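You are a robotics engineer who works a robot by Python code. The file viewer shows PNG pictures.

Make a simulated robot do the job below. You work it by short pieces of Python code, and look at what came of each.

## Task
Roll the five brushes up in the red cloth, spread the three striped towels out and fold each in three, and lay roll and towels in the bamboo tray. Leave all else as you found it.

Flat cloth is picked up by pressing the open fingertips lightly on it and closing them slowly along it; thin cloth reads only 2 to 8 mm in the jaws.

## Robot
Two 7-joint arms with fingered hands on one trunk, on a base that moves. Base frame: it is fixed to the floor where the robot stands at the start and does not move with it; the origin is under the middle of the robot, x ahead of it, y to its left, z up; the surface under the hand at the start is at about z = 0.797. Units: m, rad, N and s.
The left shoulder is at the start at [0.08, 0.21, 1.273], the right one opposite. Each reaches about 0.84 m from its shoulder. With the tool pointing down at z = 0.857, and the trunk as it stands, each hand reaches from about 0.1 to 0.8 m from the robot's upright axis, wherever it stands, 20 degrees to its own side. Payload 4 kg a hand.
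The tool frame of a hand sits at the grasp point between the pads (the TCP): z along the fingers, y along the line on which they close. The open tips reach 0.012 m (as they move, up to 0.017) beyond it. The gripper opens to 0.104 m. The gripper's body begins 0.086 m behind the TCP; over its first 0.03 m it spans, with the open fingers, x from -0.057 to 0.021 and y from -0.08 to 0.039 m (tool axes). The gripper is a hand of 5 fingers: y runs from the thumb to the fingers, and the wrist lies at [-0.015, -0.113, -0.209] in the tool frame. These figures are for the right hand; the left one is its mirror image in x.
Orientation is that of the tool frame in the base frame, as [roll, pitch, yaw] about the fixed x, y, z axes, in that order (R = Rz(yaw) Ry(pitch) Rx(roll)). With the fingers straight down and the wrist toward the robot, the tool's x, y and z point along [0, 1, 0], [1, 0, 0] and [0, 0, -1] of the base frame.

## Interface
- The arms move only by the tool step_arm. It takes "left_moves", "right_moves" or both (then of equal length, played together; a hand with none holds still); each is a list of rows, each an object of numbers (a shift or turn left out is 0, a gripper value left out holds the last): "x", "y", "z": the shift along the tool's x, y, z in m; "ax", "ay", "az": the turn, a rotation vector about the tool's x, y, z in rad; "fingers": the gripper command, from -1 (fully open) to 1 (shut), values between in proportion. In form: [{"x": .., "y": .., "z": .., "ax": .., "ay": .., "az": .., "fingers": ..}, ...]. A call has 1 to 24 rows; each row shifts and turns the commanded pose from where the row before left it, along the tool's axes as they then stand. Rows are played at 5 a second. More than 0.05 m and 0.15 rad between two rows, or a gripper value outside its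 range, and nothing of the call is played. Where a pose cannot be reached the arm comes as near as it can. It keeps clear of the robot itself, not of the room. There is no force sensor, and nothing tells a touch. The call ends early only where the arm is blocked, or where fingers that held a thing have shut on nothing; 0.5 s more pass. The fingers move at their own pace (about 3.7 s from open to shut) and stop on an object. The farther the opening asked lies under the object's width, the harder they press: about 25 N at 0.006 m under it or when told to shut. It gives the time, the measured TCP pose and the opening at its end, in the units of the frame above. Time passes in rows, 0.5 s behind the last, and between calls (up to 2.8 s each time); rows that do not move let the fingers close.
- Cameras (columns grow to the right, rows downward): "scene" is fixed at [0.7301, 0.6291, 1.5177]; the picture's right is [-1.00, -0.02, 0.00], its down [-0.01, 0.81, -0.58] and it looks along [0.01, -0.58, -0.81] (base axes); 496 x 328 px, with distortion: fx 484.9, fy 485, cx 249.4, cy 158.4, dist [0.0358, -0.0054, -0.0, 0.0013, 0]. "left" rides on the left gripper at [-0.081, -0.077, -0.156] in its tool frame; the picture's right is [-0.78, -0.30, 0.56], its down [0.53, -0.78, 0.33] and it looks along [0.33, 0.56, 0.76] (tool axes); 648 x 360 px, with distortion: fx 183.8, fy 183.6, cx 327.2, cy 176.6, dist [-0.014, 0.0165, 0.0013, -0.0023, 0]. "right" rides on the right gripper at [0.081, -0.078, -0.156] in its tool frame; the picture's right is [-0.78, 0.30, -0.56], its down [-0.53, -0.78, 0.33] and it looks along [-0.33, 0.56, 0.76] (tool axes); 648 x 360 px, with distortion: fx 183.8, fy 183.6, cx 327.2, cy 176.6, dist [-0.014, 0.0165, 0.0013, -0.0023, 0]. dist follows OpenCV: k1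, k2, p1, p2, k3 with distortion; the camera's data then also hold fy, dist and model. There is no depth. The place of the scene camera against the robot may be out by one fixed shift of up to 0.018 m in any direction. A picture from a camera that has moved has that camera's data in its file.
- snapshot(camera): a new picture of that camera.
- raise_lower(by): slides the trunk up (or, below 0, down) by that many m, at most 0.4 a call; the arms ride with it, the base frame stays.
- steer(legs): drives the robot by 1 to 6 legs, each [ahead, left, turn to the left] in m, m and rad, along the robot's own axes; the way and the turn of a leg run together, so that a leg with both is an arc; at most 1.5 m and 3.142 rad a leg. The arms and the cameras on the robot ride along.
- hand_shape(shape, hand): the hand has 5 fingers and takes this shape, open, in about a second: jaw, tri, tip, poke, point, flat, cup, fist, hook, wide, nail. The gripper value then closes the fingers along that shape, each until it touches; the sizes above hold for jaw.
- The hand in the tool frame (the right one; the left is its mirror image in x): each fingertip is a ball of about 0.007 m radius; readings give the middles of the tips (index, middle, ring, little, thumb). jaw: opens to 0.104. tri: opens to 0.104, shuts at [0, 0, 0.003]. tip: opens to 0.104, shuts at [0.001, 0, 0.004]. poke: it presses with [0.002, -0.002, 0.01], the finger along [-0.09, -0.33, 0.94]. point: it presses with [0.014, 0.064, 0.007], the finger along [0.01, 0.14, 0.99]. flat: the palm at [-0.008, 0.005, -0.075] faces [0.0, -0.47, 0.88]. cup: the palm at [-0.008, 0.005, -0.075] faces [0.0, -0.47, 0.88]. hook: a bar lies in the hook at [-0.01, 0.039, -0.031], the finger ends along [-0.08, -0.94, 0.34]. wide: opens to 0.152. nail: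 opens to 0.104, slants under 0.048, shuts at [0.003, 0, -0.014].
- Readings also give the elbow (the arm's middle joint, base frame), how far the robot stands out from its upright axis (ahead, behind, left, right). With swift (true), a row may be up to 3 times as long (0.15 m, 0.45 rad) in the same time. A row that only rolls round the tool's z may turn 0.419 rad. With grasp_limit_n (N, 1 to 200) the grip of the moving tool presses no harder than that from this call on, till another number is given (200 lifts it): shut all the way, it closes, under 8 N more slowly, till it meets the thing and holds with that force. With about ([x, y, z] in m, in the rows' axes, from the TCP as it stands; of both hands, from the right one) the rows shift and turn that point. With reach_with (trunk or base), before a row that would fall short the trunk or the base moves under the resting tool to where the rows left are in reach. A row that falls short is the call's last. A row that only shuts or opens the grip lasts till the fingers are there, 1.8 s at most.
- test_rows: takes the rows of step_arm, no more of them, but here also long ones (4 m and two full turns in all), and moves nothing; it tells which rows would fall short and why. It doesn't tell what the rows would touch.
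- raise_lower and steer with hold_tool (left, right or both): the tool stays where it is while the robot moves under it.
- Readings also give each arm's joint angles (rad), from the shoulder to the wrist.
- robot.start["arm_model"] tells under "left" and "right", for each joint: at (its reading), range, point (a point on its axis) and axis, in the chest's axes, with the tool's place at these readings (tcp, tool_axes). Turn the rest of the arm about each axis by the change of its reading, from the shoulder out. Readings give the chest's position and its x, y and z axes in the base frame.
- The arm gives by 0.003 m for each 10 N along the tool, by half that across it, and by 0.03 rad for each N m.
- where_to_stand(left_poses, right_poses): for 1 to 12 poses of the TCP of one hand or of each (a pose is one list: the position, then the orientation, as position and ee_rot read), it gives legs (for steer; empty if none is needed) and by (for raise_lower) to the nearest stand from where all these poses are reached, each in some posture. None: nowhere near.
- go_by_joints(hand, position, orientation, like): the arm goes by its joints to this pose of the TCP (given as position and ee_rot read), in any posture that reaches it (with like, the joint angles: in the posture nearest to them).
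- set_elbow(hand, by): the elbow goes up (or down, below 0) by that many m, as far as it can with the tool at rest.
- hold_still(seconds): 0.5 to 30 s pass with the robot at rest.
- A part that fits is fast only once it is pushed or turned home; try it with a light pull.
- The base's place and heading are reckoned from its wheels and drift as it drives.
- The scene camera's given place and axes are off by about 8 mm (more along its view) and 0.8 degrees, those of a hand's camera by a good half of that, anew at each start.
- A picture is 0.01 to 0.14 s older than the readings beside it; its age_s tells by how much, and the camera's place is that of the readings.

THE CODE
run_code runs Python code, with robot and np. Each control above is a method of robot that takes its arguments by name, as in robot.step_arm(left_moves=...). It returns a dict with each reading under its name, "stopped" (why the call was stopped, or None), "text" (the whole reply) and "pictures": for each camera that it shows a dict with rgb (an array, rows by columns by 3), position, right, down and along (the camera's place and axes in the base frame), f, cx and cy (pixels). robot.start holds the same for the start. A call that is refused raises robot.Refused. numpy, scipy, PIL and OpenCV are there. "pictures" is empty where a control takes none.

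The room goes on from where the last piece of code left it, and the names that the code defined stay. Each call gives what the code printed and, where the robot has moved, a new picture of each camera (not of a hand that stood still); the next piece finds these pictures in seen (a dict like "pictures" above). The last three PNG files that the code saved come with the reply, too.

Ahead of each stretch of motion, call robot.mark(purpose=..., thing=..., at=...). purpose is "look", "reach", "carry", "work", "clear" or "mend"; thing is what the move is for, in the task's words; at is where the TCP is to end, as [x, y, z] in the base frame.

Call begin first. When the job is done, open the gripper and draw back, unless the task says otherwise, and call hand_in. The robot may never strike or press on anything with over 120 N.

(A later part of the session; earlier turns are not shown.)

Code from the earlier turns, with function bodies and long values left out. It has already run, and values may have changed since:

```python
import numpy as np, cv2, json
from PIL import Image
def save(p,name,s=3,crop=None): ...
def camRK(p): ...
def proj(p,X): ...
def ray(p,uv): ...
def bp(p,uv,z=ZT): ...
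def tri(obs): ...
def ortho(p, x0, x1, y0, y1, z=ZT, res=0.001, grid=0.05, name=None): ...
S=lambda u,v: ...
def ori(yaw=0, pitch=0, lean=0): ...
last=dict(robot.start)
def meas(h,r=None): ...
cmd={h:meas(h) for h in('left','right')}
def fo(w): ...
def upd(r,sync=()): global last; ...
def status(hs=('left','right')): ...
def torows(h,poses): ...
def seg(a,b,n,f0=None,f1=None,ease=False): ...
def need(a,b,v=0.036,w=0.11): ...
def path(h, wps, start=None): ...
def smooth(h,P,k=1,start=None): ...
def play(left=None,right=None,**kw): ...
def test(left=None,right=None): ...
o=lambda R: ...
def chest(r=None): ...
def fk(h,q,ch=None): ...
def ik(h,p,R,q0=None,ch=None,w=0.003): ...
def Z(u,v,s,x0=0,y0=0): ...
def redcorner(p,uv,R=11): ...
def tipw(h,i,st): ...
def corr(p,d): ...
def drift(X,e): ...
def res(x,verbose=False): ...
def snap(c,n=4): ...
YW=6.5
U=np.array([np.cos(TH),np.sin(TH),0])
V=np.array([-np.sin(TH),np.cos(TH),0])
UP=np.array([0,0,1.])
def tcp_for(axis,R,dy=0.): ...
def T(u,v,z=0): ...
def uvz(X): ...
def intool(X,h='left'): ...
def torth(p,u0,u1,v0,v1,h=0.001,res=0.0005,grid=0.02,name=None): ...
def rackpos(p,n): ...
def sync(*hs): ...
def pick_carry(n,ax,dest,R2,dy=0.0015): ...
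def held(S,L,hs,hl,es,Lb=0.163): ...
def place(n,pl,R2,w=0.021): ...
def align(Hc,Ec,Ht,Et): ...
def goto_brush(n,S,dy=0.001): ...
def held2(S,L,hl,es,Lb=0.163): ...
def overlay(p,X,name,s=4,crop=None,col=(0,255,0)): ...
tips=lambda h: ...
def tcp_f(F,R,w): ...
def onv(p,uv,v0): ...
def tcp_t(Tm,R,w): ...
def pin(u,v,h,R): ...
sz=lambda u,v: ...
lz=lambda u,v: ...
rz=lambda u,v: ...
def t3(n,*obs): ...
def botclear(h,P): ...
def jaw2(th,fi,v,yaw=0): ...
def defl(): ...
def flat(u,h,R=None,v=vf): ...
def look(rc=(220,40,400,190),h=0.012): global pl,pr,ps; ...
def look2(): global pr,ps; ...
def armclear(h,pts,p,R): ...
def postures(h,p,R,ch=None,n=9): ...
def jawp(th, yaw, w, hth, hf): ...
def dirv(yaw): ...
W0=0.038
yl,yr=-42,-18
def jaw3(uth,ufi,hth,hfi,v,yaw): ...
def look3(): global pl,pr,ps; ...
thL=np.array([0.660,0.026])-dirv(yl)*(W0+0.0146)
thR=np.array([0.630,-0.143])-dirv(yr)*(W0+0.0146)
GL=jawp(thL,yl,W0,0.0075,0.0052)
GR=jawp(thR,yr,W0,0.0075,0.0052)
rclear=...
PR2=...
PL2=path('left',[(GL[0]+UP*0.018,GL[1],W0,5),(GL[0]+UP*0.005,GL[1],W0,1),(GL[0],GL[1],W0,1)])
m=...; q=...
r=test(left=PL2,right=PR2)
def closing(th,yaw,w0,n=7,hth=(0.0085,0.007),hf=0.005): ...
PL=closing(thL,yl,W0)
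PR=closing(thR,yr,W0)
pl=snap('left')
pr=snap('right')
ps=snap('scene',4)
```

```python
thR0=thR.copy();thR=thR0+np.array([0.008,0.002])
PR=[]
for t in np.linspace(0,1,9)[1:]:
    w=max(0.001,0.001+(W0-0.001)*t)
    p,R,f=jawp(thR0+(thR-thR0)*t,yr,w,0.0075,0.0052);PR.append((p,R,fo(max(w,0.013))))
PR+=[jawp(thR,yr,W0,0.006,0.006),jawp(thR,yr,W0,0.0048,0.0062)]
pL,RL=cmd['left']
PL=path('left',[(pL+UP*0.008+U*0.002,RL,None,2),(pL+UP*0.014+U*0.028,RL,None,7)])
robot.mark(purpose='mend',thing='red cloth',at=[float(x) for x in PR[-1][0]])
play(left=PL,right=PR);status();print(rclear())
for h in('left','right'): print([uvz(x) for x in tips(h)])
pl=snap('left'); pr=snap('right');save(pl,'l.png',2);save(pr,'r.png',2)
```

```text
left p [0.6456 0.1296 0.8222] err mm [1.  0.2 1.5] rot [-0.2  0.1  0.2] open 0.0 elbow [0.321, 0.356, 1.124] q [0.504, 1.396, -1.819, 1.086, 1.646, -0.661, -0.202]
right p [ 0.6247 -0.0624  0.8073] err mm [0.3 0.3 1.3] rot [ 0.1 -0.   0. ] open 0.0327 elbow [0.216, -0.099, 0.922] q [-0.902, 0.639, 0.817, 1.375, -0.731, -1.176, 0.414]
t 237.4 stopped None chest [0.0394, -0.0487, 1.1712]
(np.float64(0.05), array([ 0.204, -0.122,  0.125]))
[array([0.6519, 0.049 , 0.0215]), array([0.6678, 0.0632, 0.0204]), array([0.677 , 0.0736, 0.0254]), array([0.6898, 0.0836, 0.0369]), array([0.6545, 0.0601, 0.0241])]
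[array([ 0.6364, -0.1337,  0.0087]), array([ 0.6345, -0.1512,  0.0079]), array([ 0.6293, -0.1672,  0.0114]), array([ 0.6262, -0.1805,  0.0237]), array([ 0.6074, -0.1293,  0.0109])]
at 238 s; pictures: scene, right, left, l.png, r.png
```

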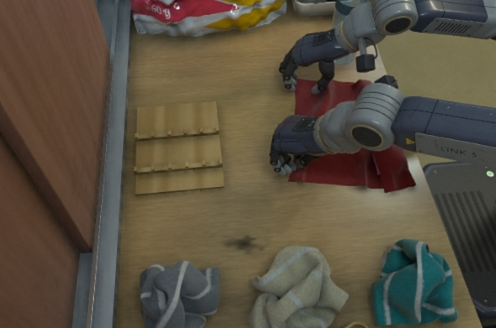

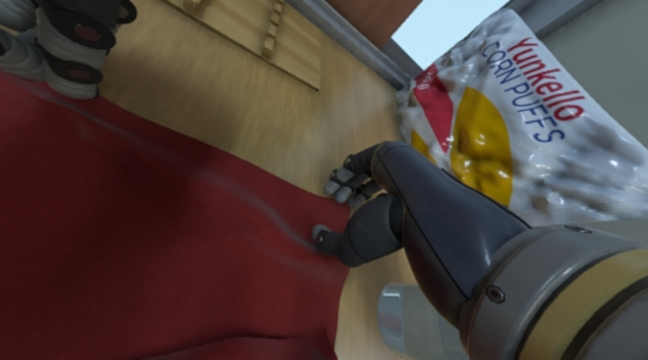

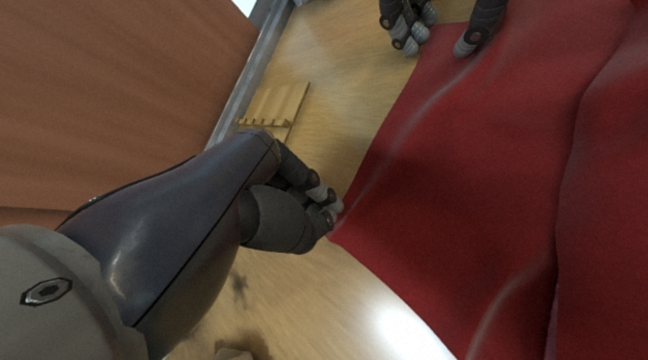

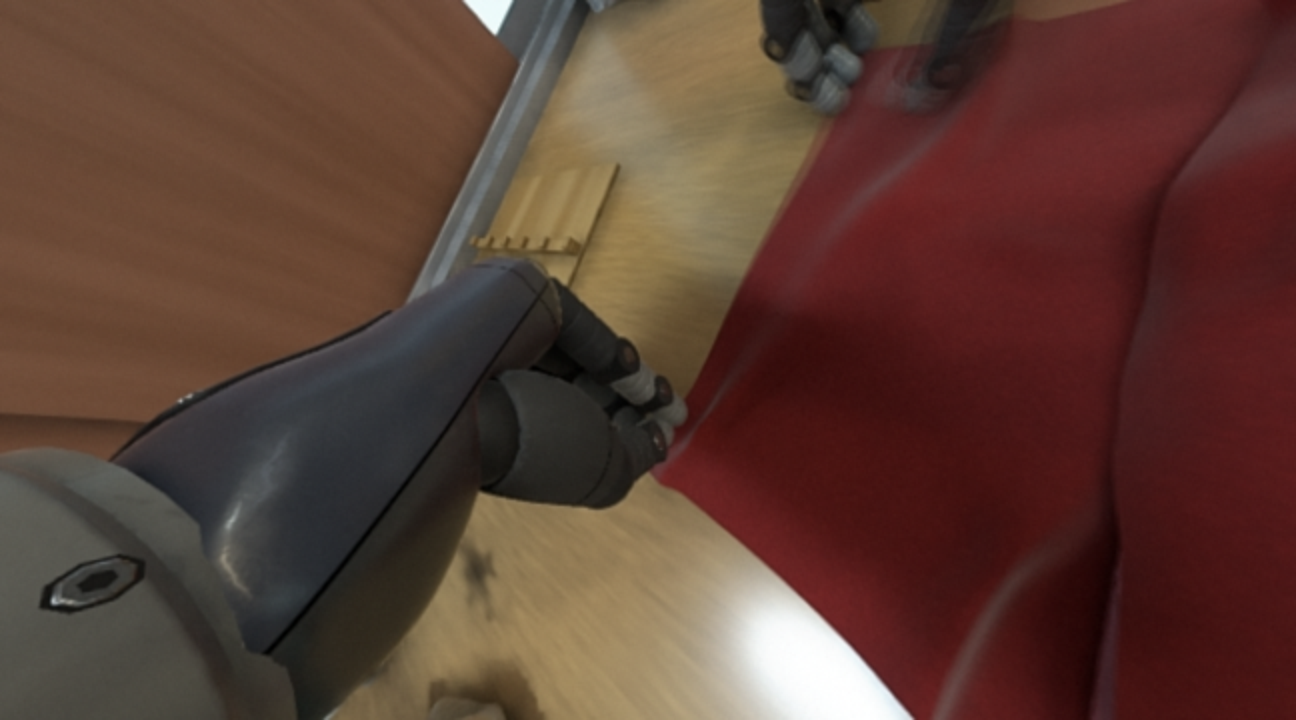

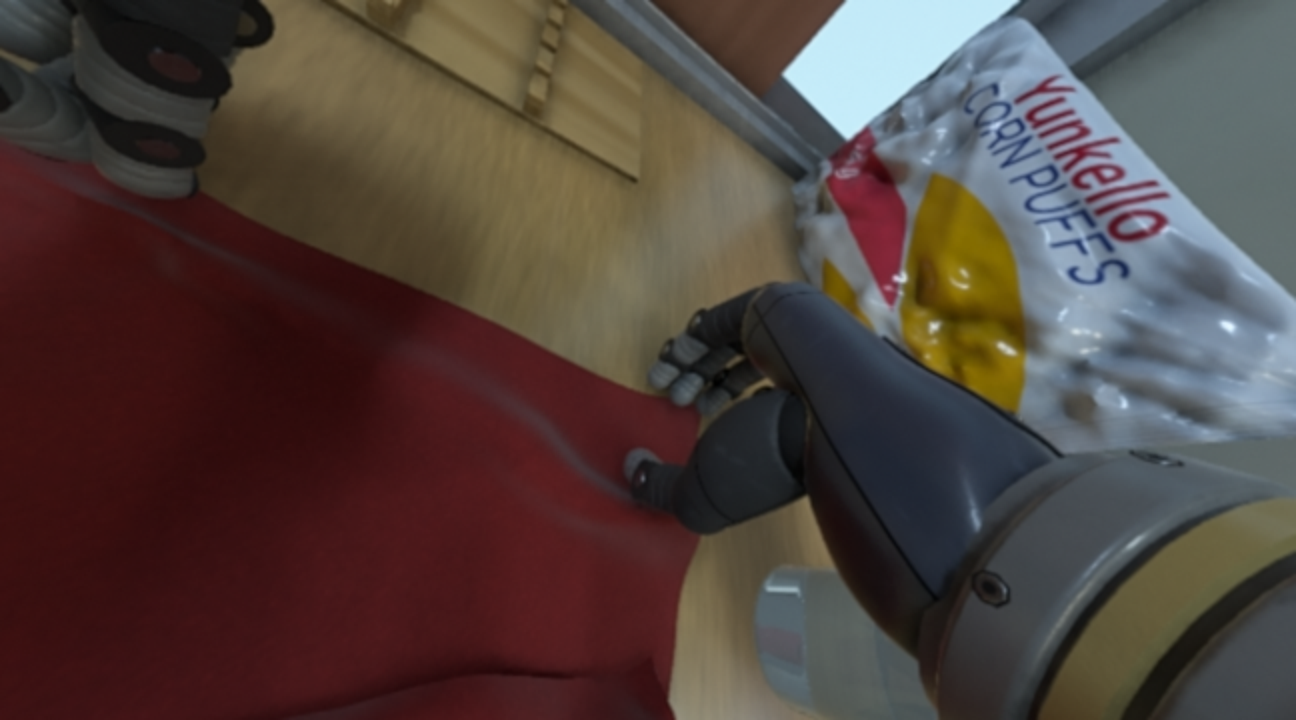

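```python
a=jawp(thR+np.array([-0.008,0]),yr,0.040,0.019,0.020)
b=jawp(thL+np.array([0.0,0]),yl,0.040,0.024,0.025)
PR=path('right',[(cmd['right'][0]+UP*0.008,a[1],0.040,1),(a[0],a[1],0.040,5)])
PL=path('left',[(cmd['left'][0]+UP*0.004,b[1],0.040,3),(b[0],b[1],0.040,3)])
robot.mark(purpose='mend',thing='red cloth',at=[float(x) for x in PR[-1][0]])
play(left=PL,right=PR);status();print(rclear())
for h in('left','right'): print([uvz(x) for x in tips(h)])
pl=snap('left'); pr=snap('right')
torth(pl,0.46,0.72,-0.22,0.16,0.001,0.0004,0.02,'l.png');torth(pr,0.46,0.72,-0.22,0.16,0.001,0.0004,0.02,'r.png')
```

```text
left p [0.6335 0.116  0.8267] err mm [1.  1.  1.7] rot [-0.2  0.4  0.2] open 0.0384 elbow [0.312, 0.368, 1.129] q [0.557, 1.414, -1.866, 1.215, 1.567, -0.553, -0.082]
right p [ 0.6177 -0.0637  0.8199] err mm [ 0.2  0.1 -0.1] rot [-0.1 -0.1  0. ] open 0.0387 elbow [0.214, -0.098, 0.922] q [-0.915, 0.641, 0.812, 1.424, -0.726, -1.227, 0.393]
t 239.5 stopped None chest [0.0396, -0.049, 1.1705]
(np.float64(0.048), array([ 0.202, -0.121,  0.125]))
[array([0.6584, 0.0206, 0.0266]), array([0.67  , 0.0337, 0.0269]), array([0.683, 0.045, 0.031]), array([0.6937, 0.0562, 0.0436]), array([0.6222, 0.0615, 0.0252])]
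[array([ 0.6336, -0.1362,  0.0198]), array([ 0.6292, -0.1524,  0.0195]), array([ 0.6237, -0.1681,  0.0238]), array([ 0.62  , -0.183 ,  0.0364]), array([ 0.5794, -0.1248,  0.0184])]
at 239 s; pictures: scene, right, left, l.png, r.png
```

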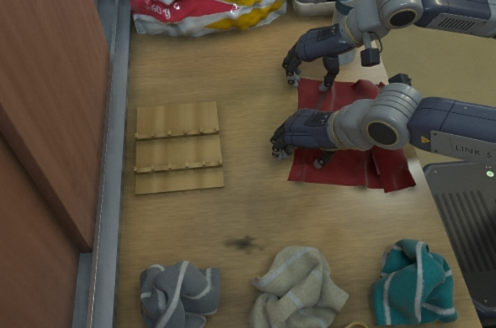

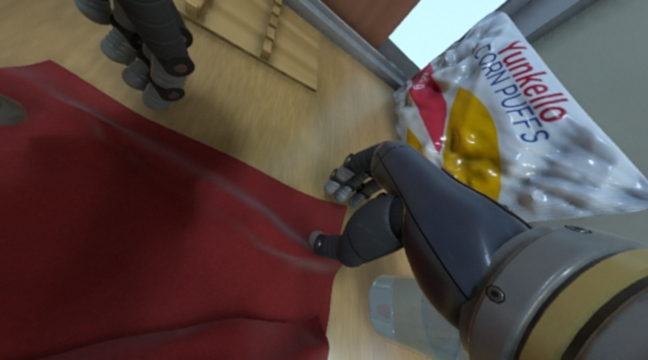

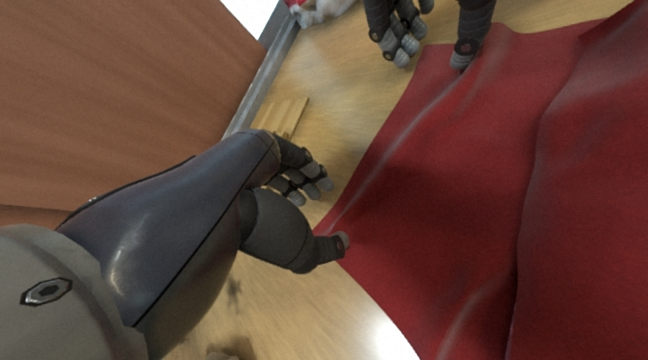

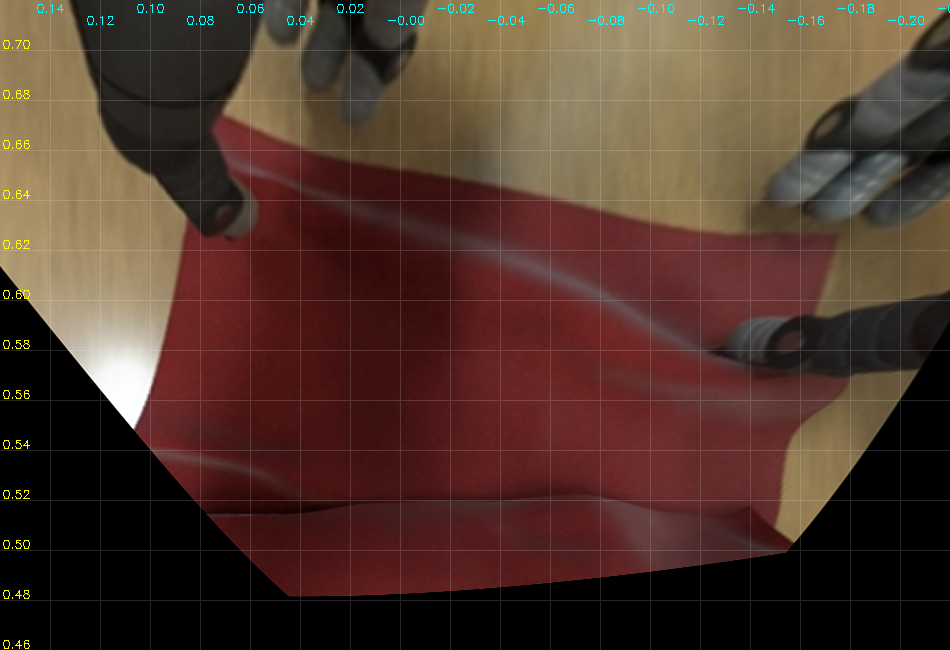

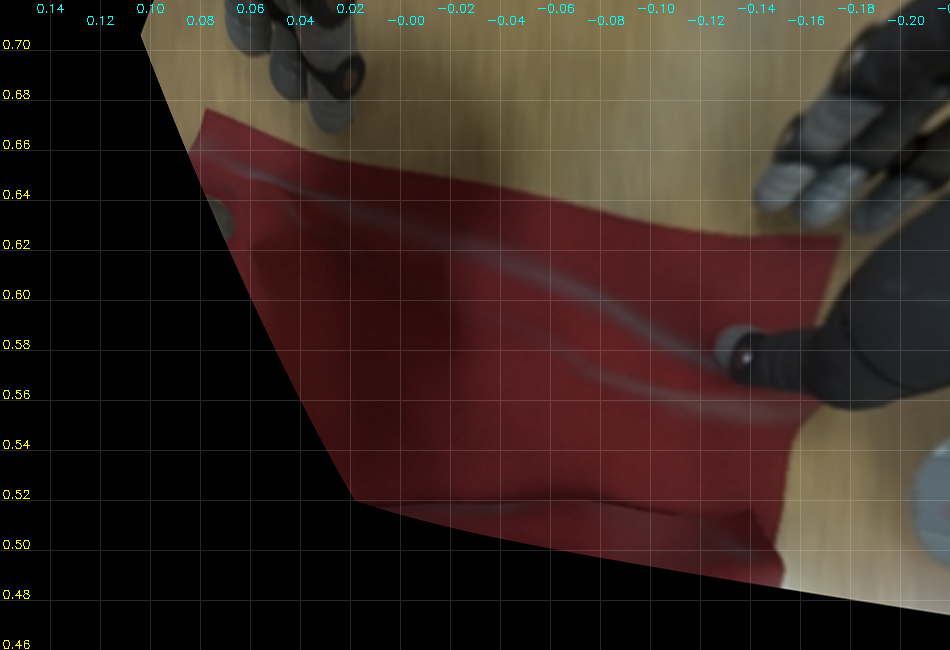

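```python
def jawp(th,yaw,w,hth,hf):
    D=w+0.0146;ph=np.degrees(np.arcsin(np.clip((hf-hth+0.001)/max(D,0.021),-1,1)))
    R=ori(YW+yaw,ph);return (tcp_t(T(th[0],th[1],hth),R,w),R,fo(w))
def closing(th,yaw,w0,w1,n,hth=0.0042,hf=0.0064):
    P=[]
    for t in np.linspace(0,1,n+1)[1:]:
        w=w0+(w1-w0)*t
        p,R,f=jawp(th,yaw,w,hth,hf);P.append((p,R,f if w>0.0115 else 1.0))
    return P
W0=0.042
thL=np.array([0.649,0.024])-dirv(yl)*(W0+0.0146);thR=np.array([0.620,-0.141])-dirv(yr)*(W0+0.0146)
GL=jawp(thL,yl,W0,0.0042,0.0064);GR=jawp(thR,yr,W0,0.0042,0.0064)
PL=path('left',[(GL[0]+UP*0.012,GL[1],W0,2),(GL[0]+UP*0.004,GL[1],W0,1),(GL[0],GL[1],W0,1)])+[GL]+closing(thL,yl,W0,0.022,4)
PR=path('right',[(GR[0]+UP*0.012,GR[1],W0,2),(GR[0]+UP*0.004,GR[1],W0,1),(GR[0],GR[1],W0,1)])+[GR]+closing(thR,yr,W0,0.022,4)
print(botclear('right',PR))
robot.mark(purpose='reach',thing='red cloth',at=[float(x) for x in PR[-1][0]])
play(left=PL,right=PR);status();print(rclear())
for h in('left','right'): print([uvz(x) for x in tips(h)])
pl=snap('left'); pr=snap('right');save(pl,'l.png',2);save(pr,'r.png',2)
```

```text
0.02
left p [0.613  0.1197 0.8095] err mm [1.9 0.2 3.7] rot [-0.4  0.6  0.1] open 0.0189 elbow [0.293, 0.384, 1.117] q [0.639, 1.367, -1.913, 1.309, 1.443, -0.45, -0.007]
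right p [ 0.5952 -0.0616  0.8092] err mm [0.6 0.7 3.4] rot [-0.1  0.1  0.1] open 0.0213 elbow [0.1849, -0.115, 0.907] q [-1.025, 0.534, 0.841, 1.503, -0.73, -1.19, 0.475]
t 241.8 stopped None chest [0.0388, -0.0491, 1.1718]
(np.float64(0.051), array([ 0.171, -0.135,  0.11 ]))
[array([0.6308, 0.0337, 0.0106]), array([0.6439, 0.0454, 0.0098]), array([0.6527, 0.0576, 0.0144]), array([0.6643, 0.0699, 0.0268]), array([0.6134, 0.0575, 0.0084])]
[array([ 0.6032, -0.1292,  0.0098]), array([ 0.5977, -0.1444,  0.0094]), array([ 0.5926, -0.1609,  0.0134]), array([ 0.5904, -0.1752,  0.0263]), array([ 0.5726, -0.1254,  0.0097])]
at 242 s; pictures: scene, right, left, l.png, r.png
```

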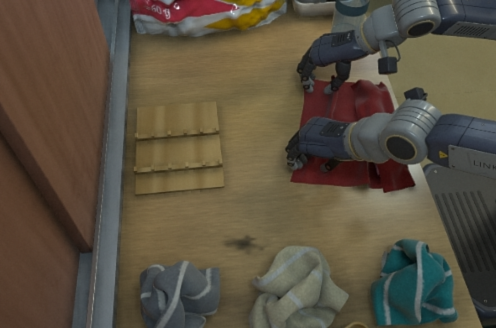

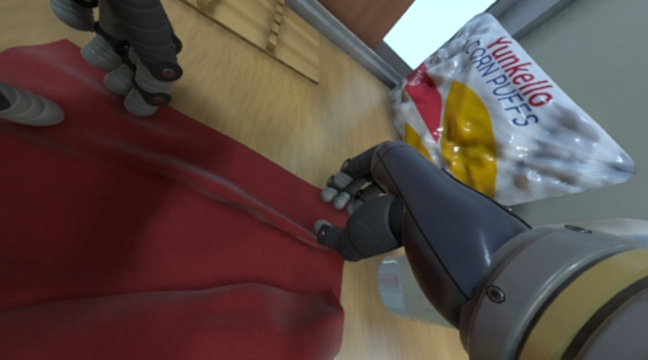

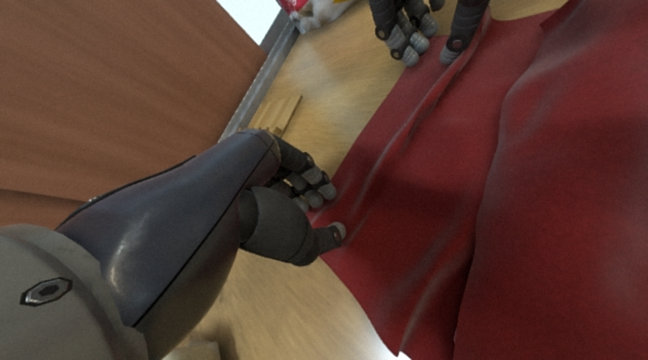

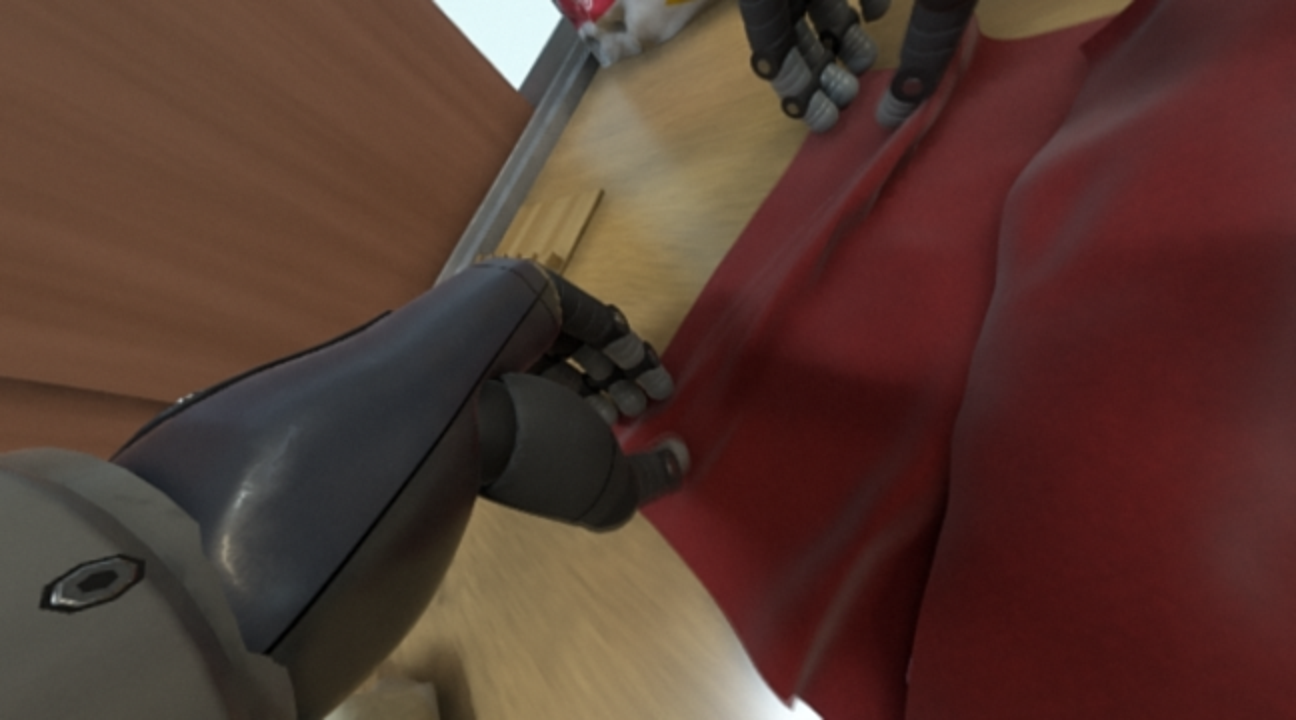

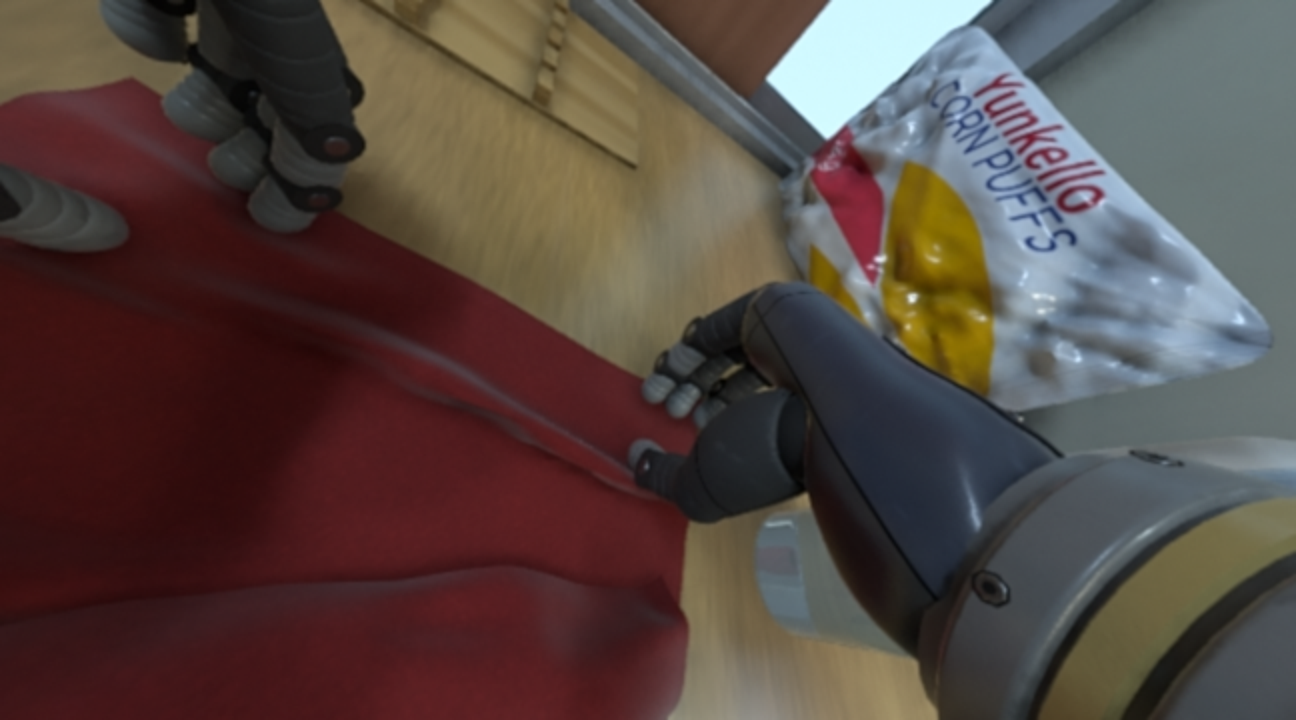

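```python
for h in('left','right'): print(h,last[h+'_fingertips'],last[h+'_opening'])
pl=snap('left'); pr=snap('right')
save(pl,'l.png',8,(340,0,500,110));save(pr,'r.png',6,(0,20,220,170));ps=snap('scene',4);save(ps,'s.png',7,(270,55,430,205))
```

```text
left [[-0.0063, 0.0165, 0.0034], [0.0112, 0.0182, 0.0046], [0.0262, 0.017, 0.0], [0.0432, 0.0185, -0.0122], [-0.0003, -0.0125, 0.0029]] 0.0189
right [[0.0053, 0.0178, 0.004], [-0.0109, 0.0172, 0.0043], [-0.0282, 0.0179, 0.0003], [-0.0424, 0.0214, -0.0123], [-0.0007, -0.0124, 0.0014]] 0.0213
at 242 s; pictures: l.png, r.png, s.png
```

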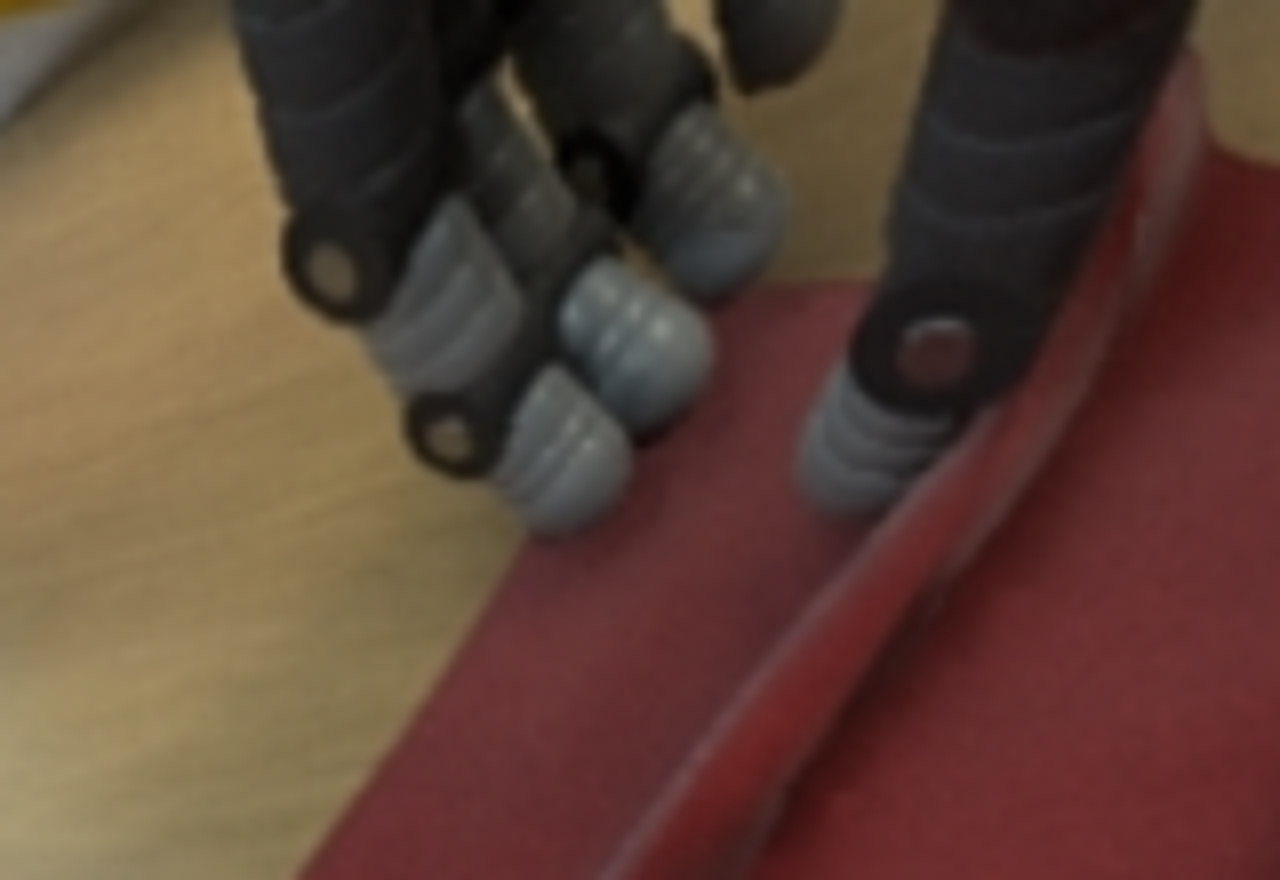

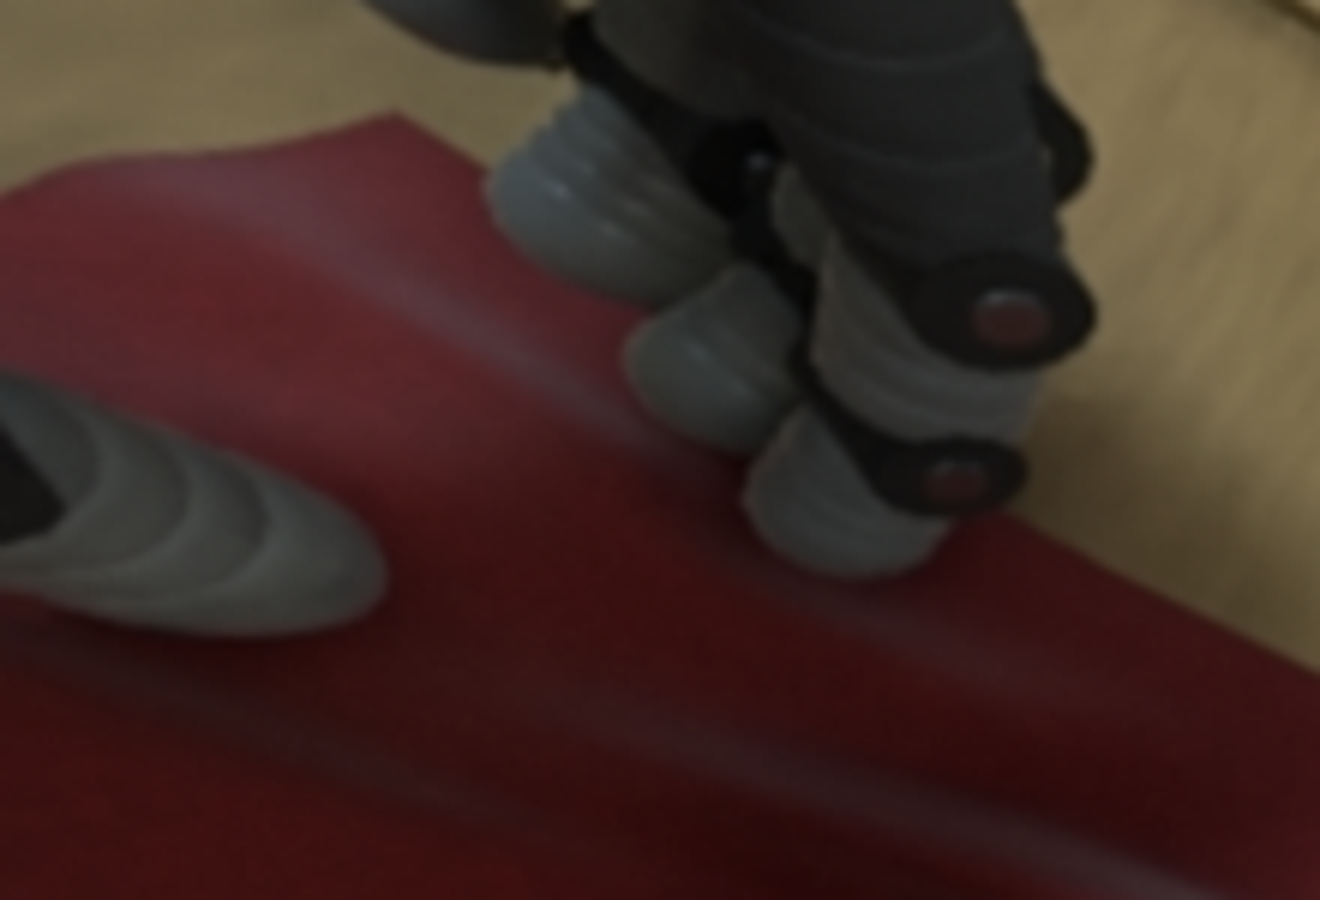

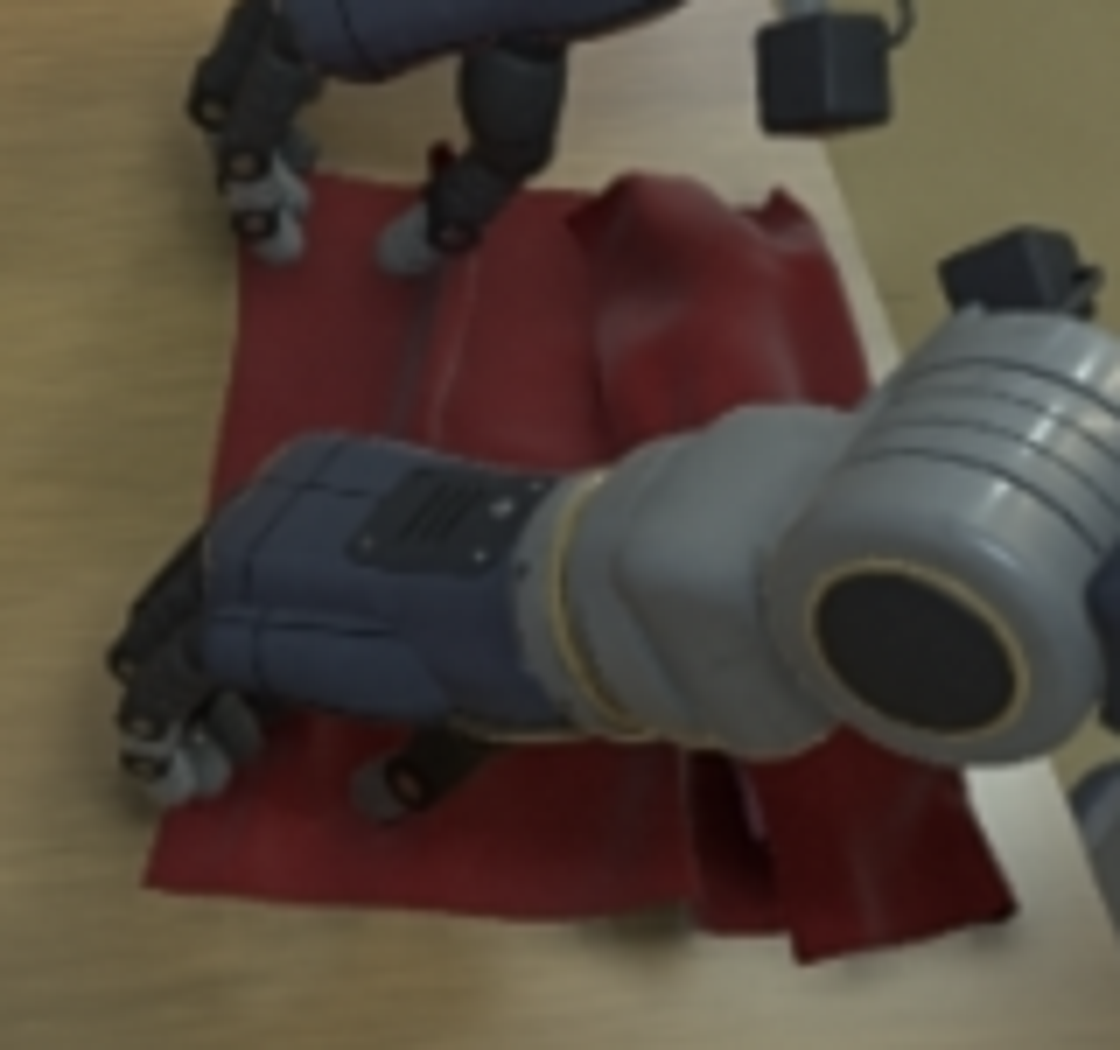

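```python
a=torth(pl,0.48,0.70,-0.22,0.14,0.001,0.00035,0.02);b=torth(pr,0.48,0.70,-0.22,0.14,0.001,0.00035,0.02)
Image.fromarray(np.vstack([a,b])).save('o.png')
r=upd(robot.test_rows(left_moves=[dict(x=0.0)]));print(r['text'][:600]);print([k for k in r])
```

```text
every row is in reach
left fingertips at the last pose, as now bent (base frame): [[0.623, 0.105, 0.805], [0.633, 0.118, 0.805], [0.643, 0.131, 0.809], [0.652, 0.143, 0.821], [0.596, 0.132, 0.802]]
['stopped', 'text', 'every row is in reach', 'left fingertips at the last pose, as now bent (base frame)', 'pictures']
at 242 s; pictures: scene, o.png
```

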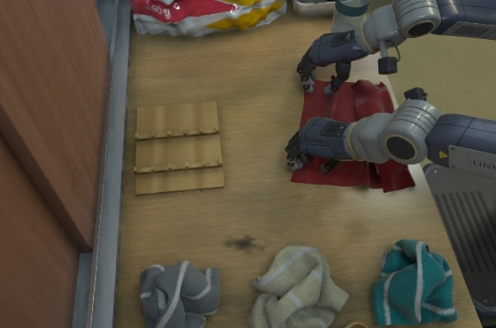

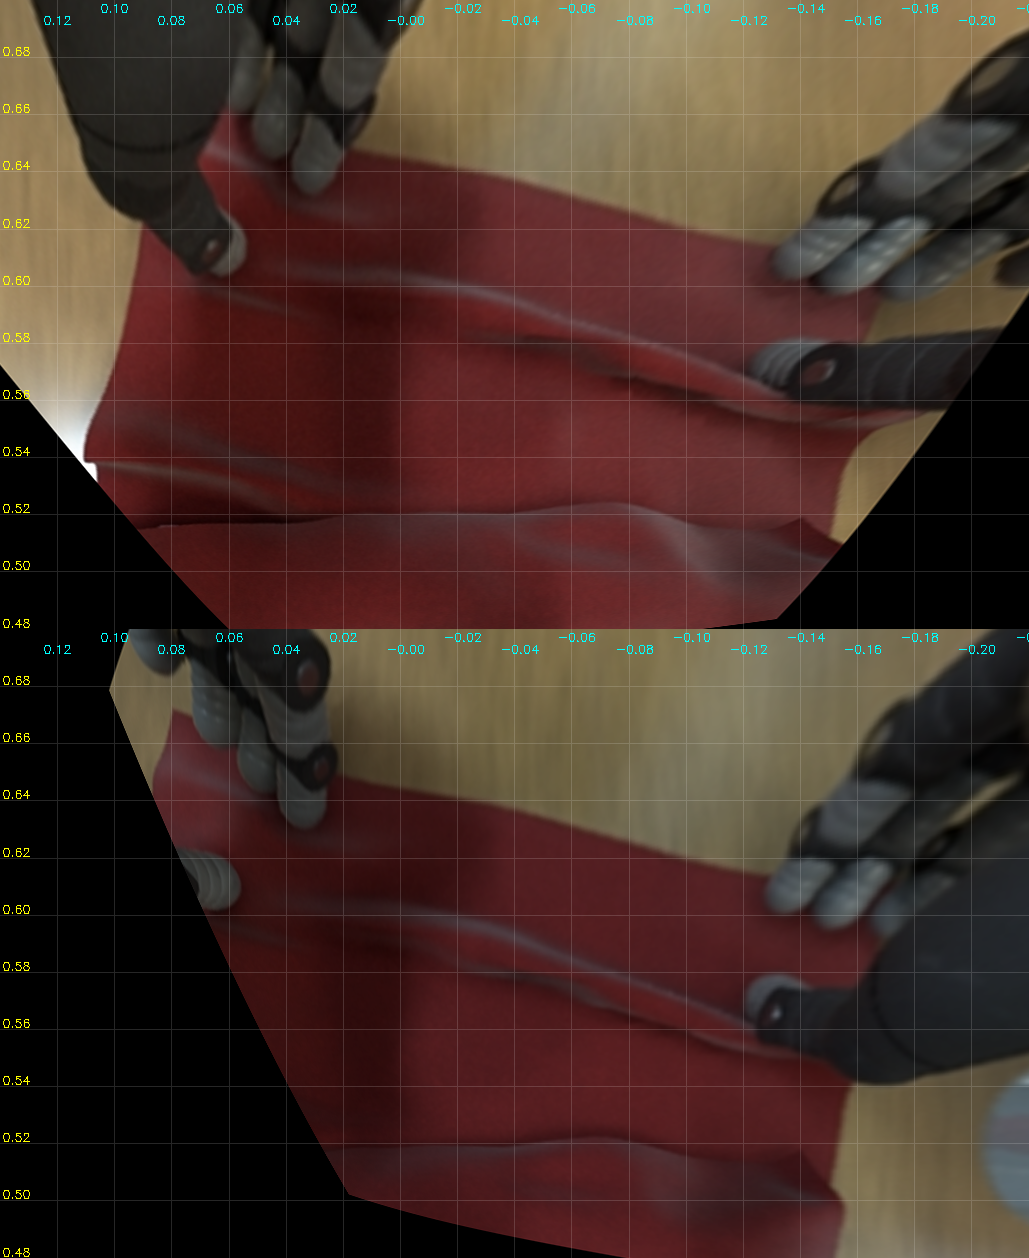

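```python
def lev(c,yaw,w,h,pitch=0.3):
    # centre between thumb and finger tips at table point c, tips' centres at height h
    R=ori(YW+yaw,pitch);return (T(c[0],c[1],h)-R@np.array([0,0,0.0038]),R,fo(w))
d=U*0.026+V*0.006
W0=0.050;D0=W0+0.0146
cL=np.array([0.667,0.032])-dirv(yl)*D0/2;cR=np.array([0.633,-0.135])-dirv(yr)*D0/2
aL=lev(cL,yl,W0,0.017);aR=lev(cR,yr,W0,0.017)
PL=path('left',[(cmd['left'][0]+d+UP*0.001,None,None,5),(cmd['left'][0]+d+UP*0.011,None,0.03,1),(aL[0],aL[1],W0,4)])
PR=path('right',[(cmd['right'][0]+d+UP*0.001,None,None,5),(cmd['right'][0]+d+UP*0.011,None,0.03,1),(aR[0],aR[1],W0,4)])
robot.mark(purpose='mend',thing='red cloth',at=[float(x) for x in PR[-1][0]])
play(left=PL,right=PR);status();print(rclear())
for h in('left','right'): print([uvz(x) for x in tips(h)],last[h+'_fingertips'])
pl=snap('left'); pr=snap('right')
a=torth(pl,0.48,0.70,-0.22,0.14,0.001,0.00035,0.02);b=torth(pr,0.48,0.70,-0.22,0.14,0.001,0.00035,0.02)
Image.fromarray(np.vstack([a,b])).save('o.png')
```

```text
left p [0.633  0.1264 0.8184] err mm [0.2 0.3 0.6] rot [-0.3  0.4  0. ] open 0.0495 elbow [0.311, 0.367, 1.126] q [0.555, 1.4, -1.864, 1.182, 1.588, -0.581, -0.124]
right p [ 0.6127 -0.0561  0.8183] err mm [ 0.2 -0.1  0.5] rot [-0.1 -0.1 -0.1] open 0.0492 elbow [0.215, -0.092, 0.926] q [-0.927, 0.661, 0.826, 1.408, -0.733, -1.25, 0.391]
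t 245.4 stopped None chest [0.0396, -0.0489, 1.1711]
(np.float64(0.055), array([ 0.204, -0.116,  0.129]))
[array([0.6627, 0.0281, 0.0175]), array([0.674 , 0.0409, 0.0189]), array([0.6864, 0.0522, 0.021 ]), array([0.6976, 0.0632, 0.0348]), array([0.6189, 0.0767, 0.0178])] [[-0.0062, 0.0317, 0.0042], [0.0109, 0.0315, 0.0029], [0.0276, 0.0332, 0.0009], [0.0434, 0.0343, -0.0127], [0.0006, -0.0334, 0.0033]]
[array([ 0.6345, -0.129 ,  0.0179]), array([ 0.6299, -0.1452,  0.0171]), array([ 0.6257, -0.1617,  0.0217]), array([ 0.6226, -0.1765,  0.0331]), array([ 0.5706, -0.1154,  0.0189])] [[0.0062, 0.0317, 0.0036], [-0.0107, 0.0323, 0.0044], [-0.0277, 0.0334, -0.0001], [-0.0427, 0.0351, -0.0115], [-0.0005, -0.0333, 0.0022]]
at 245 s; pictures: scene, right, left, o.png
```

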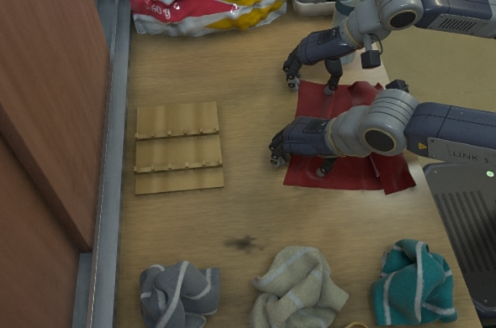

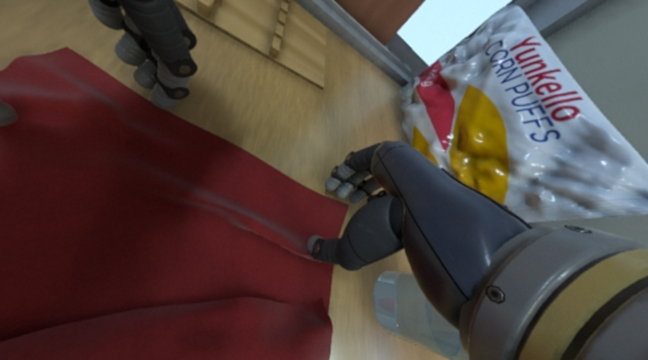

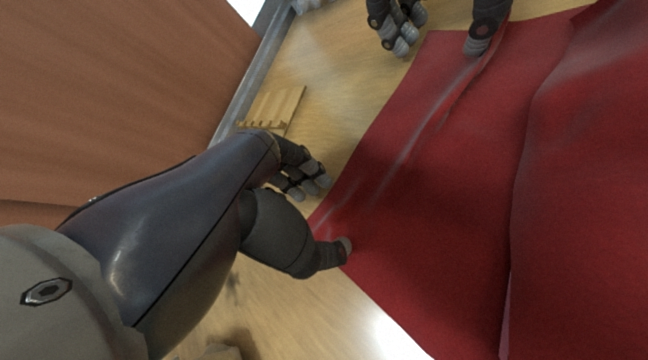

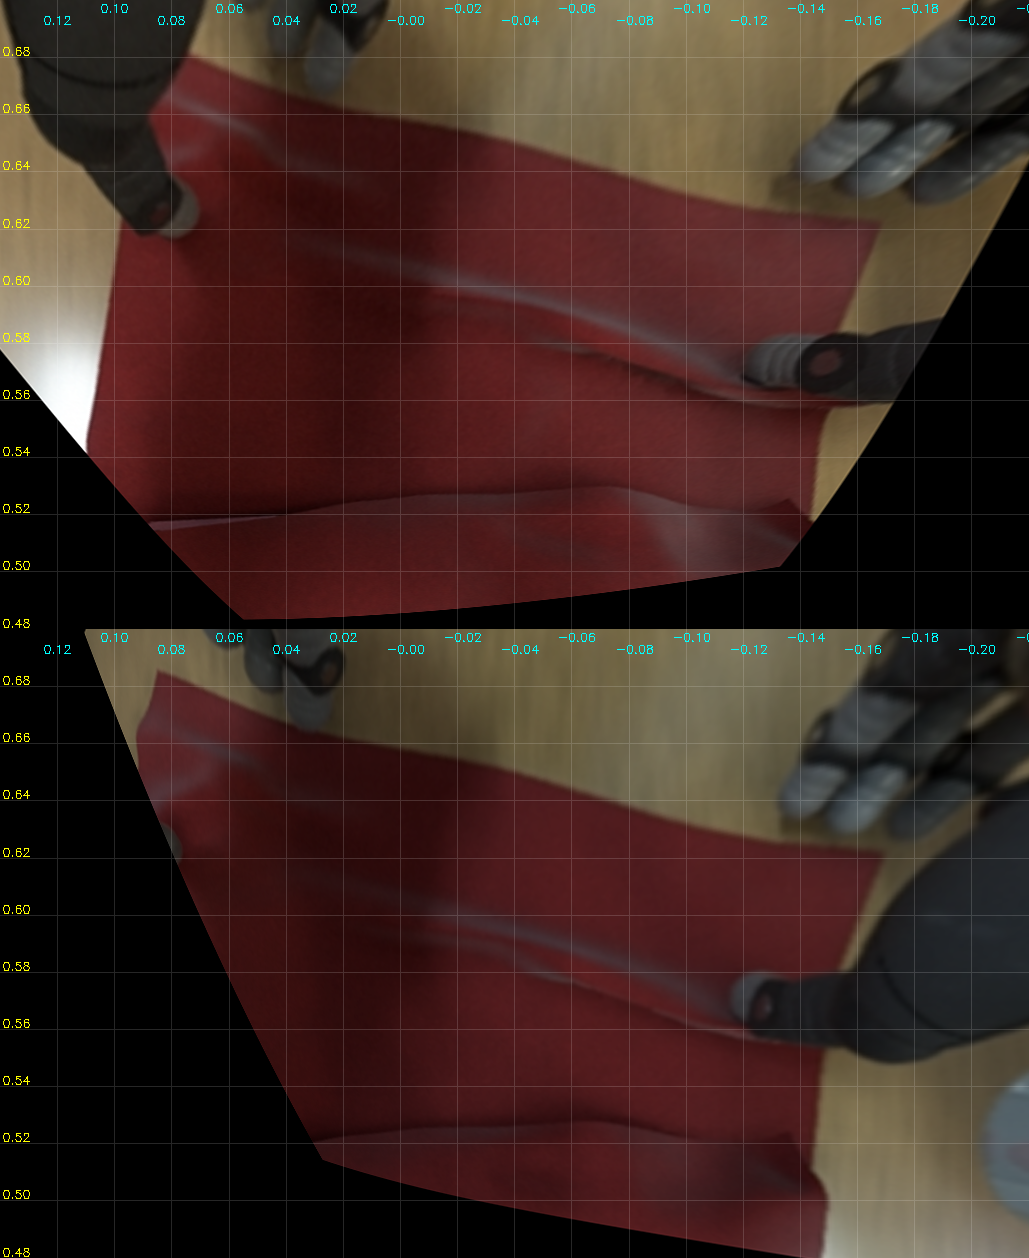

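```python
def lclose(F,yaw,w0,w1,n,h=0.005,k=0.15,pitch=0.3,wstart=None):
    # fingers start at F; thumb makes share k of the closing way
    th0=np.array(F)-dirv(yaw)*(w0+0.0146);P=[]
    for w in np.linspace(w0 if wstart is None else wstart,w1,n+1)[1:]:
        th=th0+dirv(yaw)*k*(w0-w);p,R,f=lev(th+dirv(yaw)*(w+0.0146)/2,yaw,w,h,pitch)
        P.append((p,R,f if w>0.0115 else 1.0))
    return P
FL=np.array([0.660,0.033]);FR=np.array([0.620,-0.136]);WL=0.050;WR=0.043
GL=lev(FL-dirv(yl)*(WL+0.0146)/2,yl,WL,0.005,0.1);GR=lev(FR-dirv(yr)*(WR+0.0146)/2,yr,WR,0.005,0.5)
PL=path('left',[(GL[0]+UP*0.009,GL[1],WL,2),(GL[0],GL[1],WL,2)])+[GL]+lclose(FL,yl,WL,0.018,6,pitch=0.1)
PR=path('right',[(GR[0]+UP*0.009,GR[1],WR,2),(GR[0],GR[1],WR,2)])+[GR]+lclose(FR,yr,WR,0.018,6,k=0.3,pitch=0.5)
robot.mark(purpose='reach',thing='red cloth',at=[float(x) for x in PR[-1][0]])
play(left=PL,right=PR);status();print(rclear())
for h in('left','right'): print([uvz(x) for x in tips(h)])
pl=snap('left',2); pr=snap('right',2);save(pl,'l.png',2);save(pr,'r.png',2)
```

```text
left p [0.617  0.1336 0.809 ] err mm [0.4 0.8 3.2] rot [-0.3  0.2  0. ] open 0.0159 elbow [0.302, 0.377, 1.124] q [0.6, 1.389, -1.894, 1.234, 1.56, -0.557, -0.105]
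right p [ 0.599  -0.058   0.8079] err mm [0.7 0.2 2.1] rot [ 0.   0.  -0.1] open 0.0165 elbow [0.202, -0.102, 0.917] q [-0.965, 0.604, 0.834, 1.445, -0.712, -1.244, 0.419]
t 248.1 stopped None chest [0.0387, -0.049, 1.1716]
(np.float64(0.053), array([ 0.189, -0.124,  0.12 ]))
[array([0.6349, 0.0489, 0.0084]), array([0.6479, 0.0604, 0.0078]), array([0.6578, 0.0719, 0.0121]), array([0.67  , 0.0822, 0.0246]), array([0.6181, 0.0718, 0.0092])]
[array([ 0.6017, -0.1225,  0.0095]), array([ 0.5982, -0.1403,  0.0087]), array([ 0.5939, -0.1568,  0.0116]), array([ 0.591 , -0.1718,  0.0235]), array([ 0.5804, -0.1214,  0.0101])]
at 249 s; pictures: scene, right, left, l.png, r.png
```

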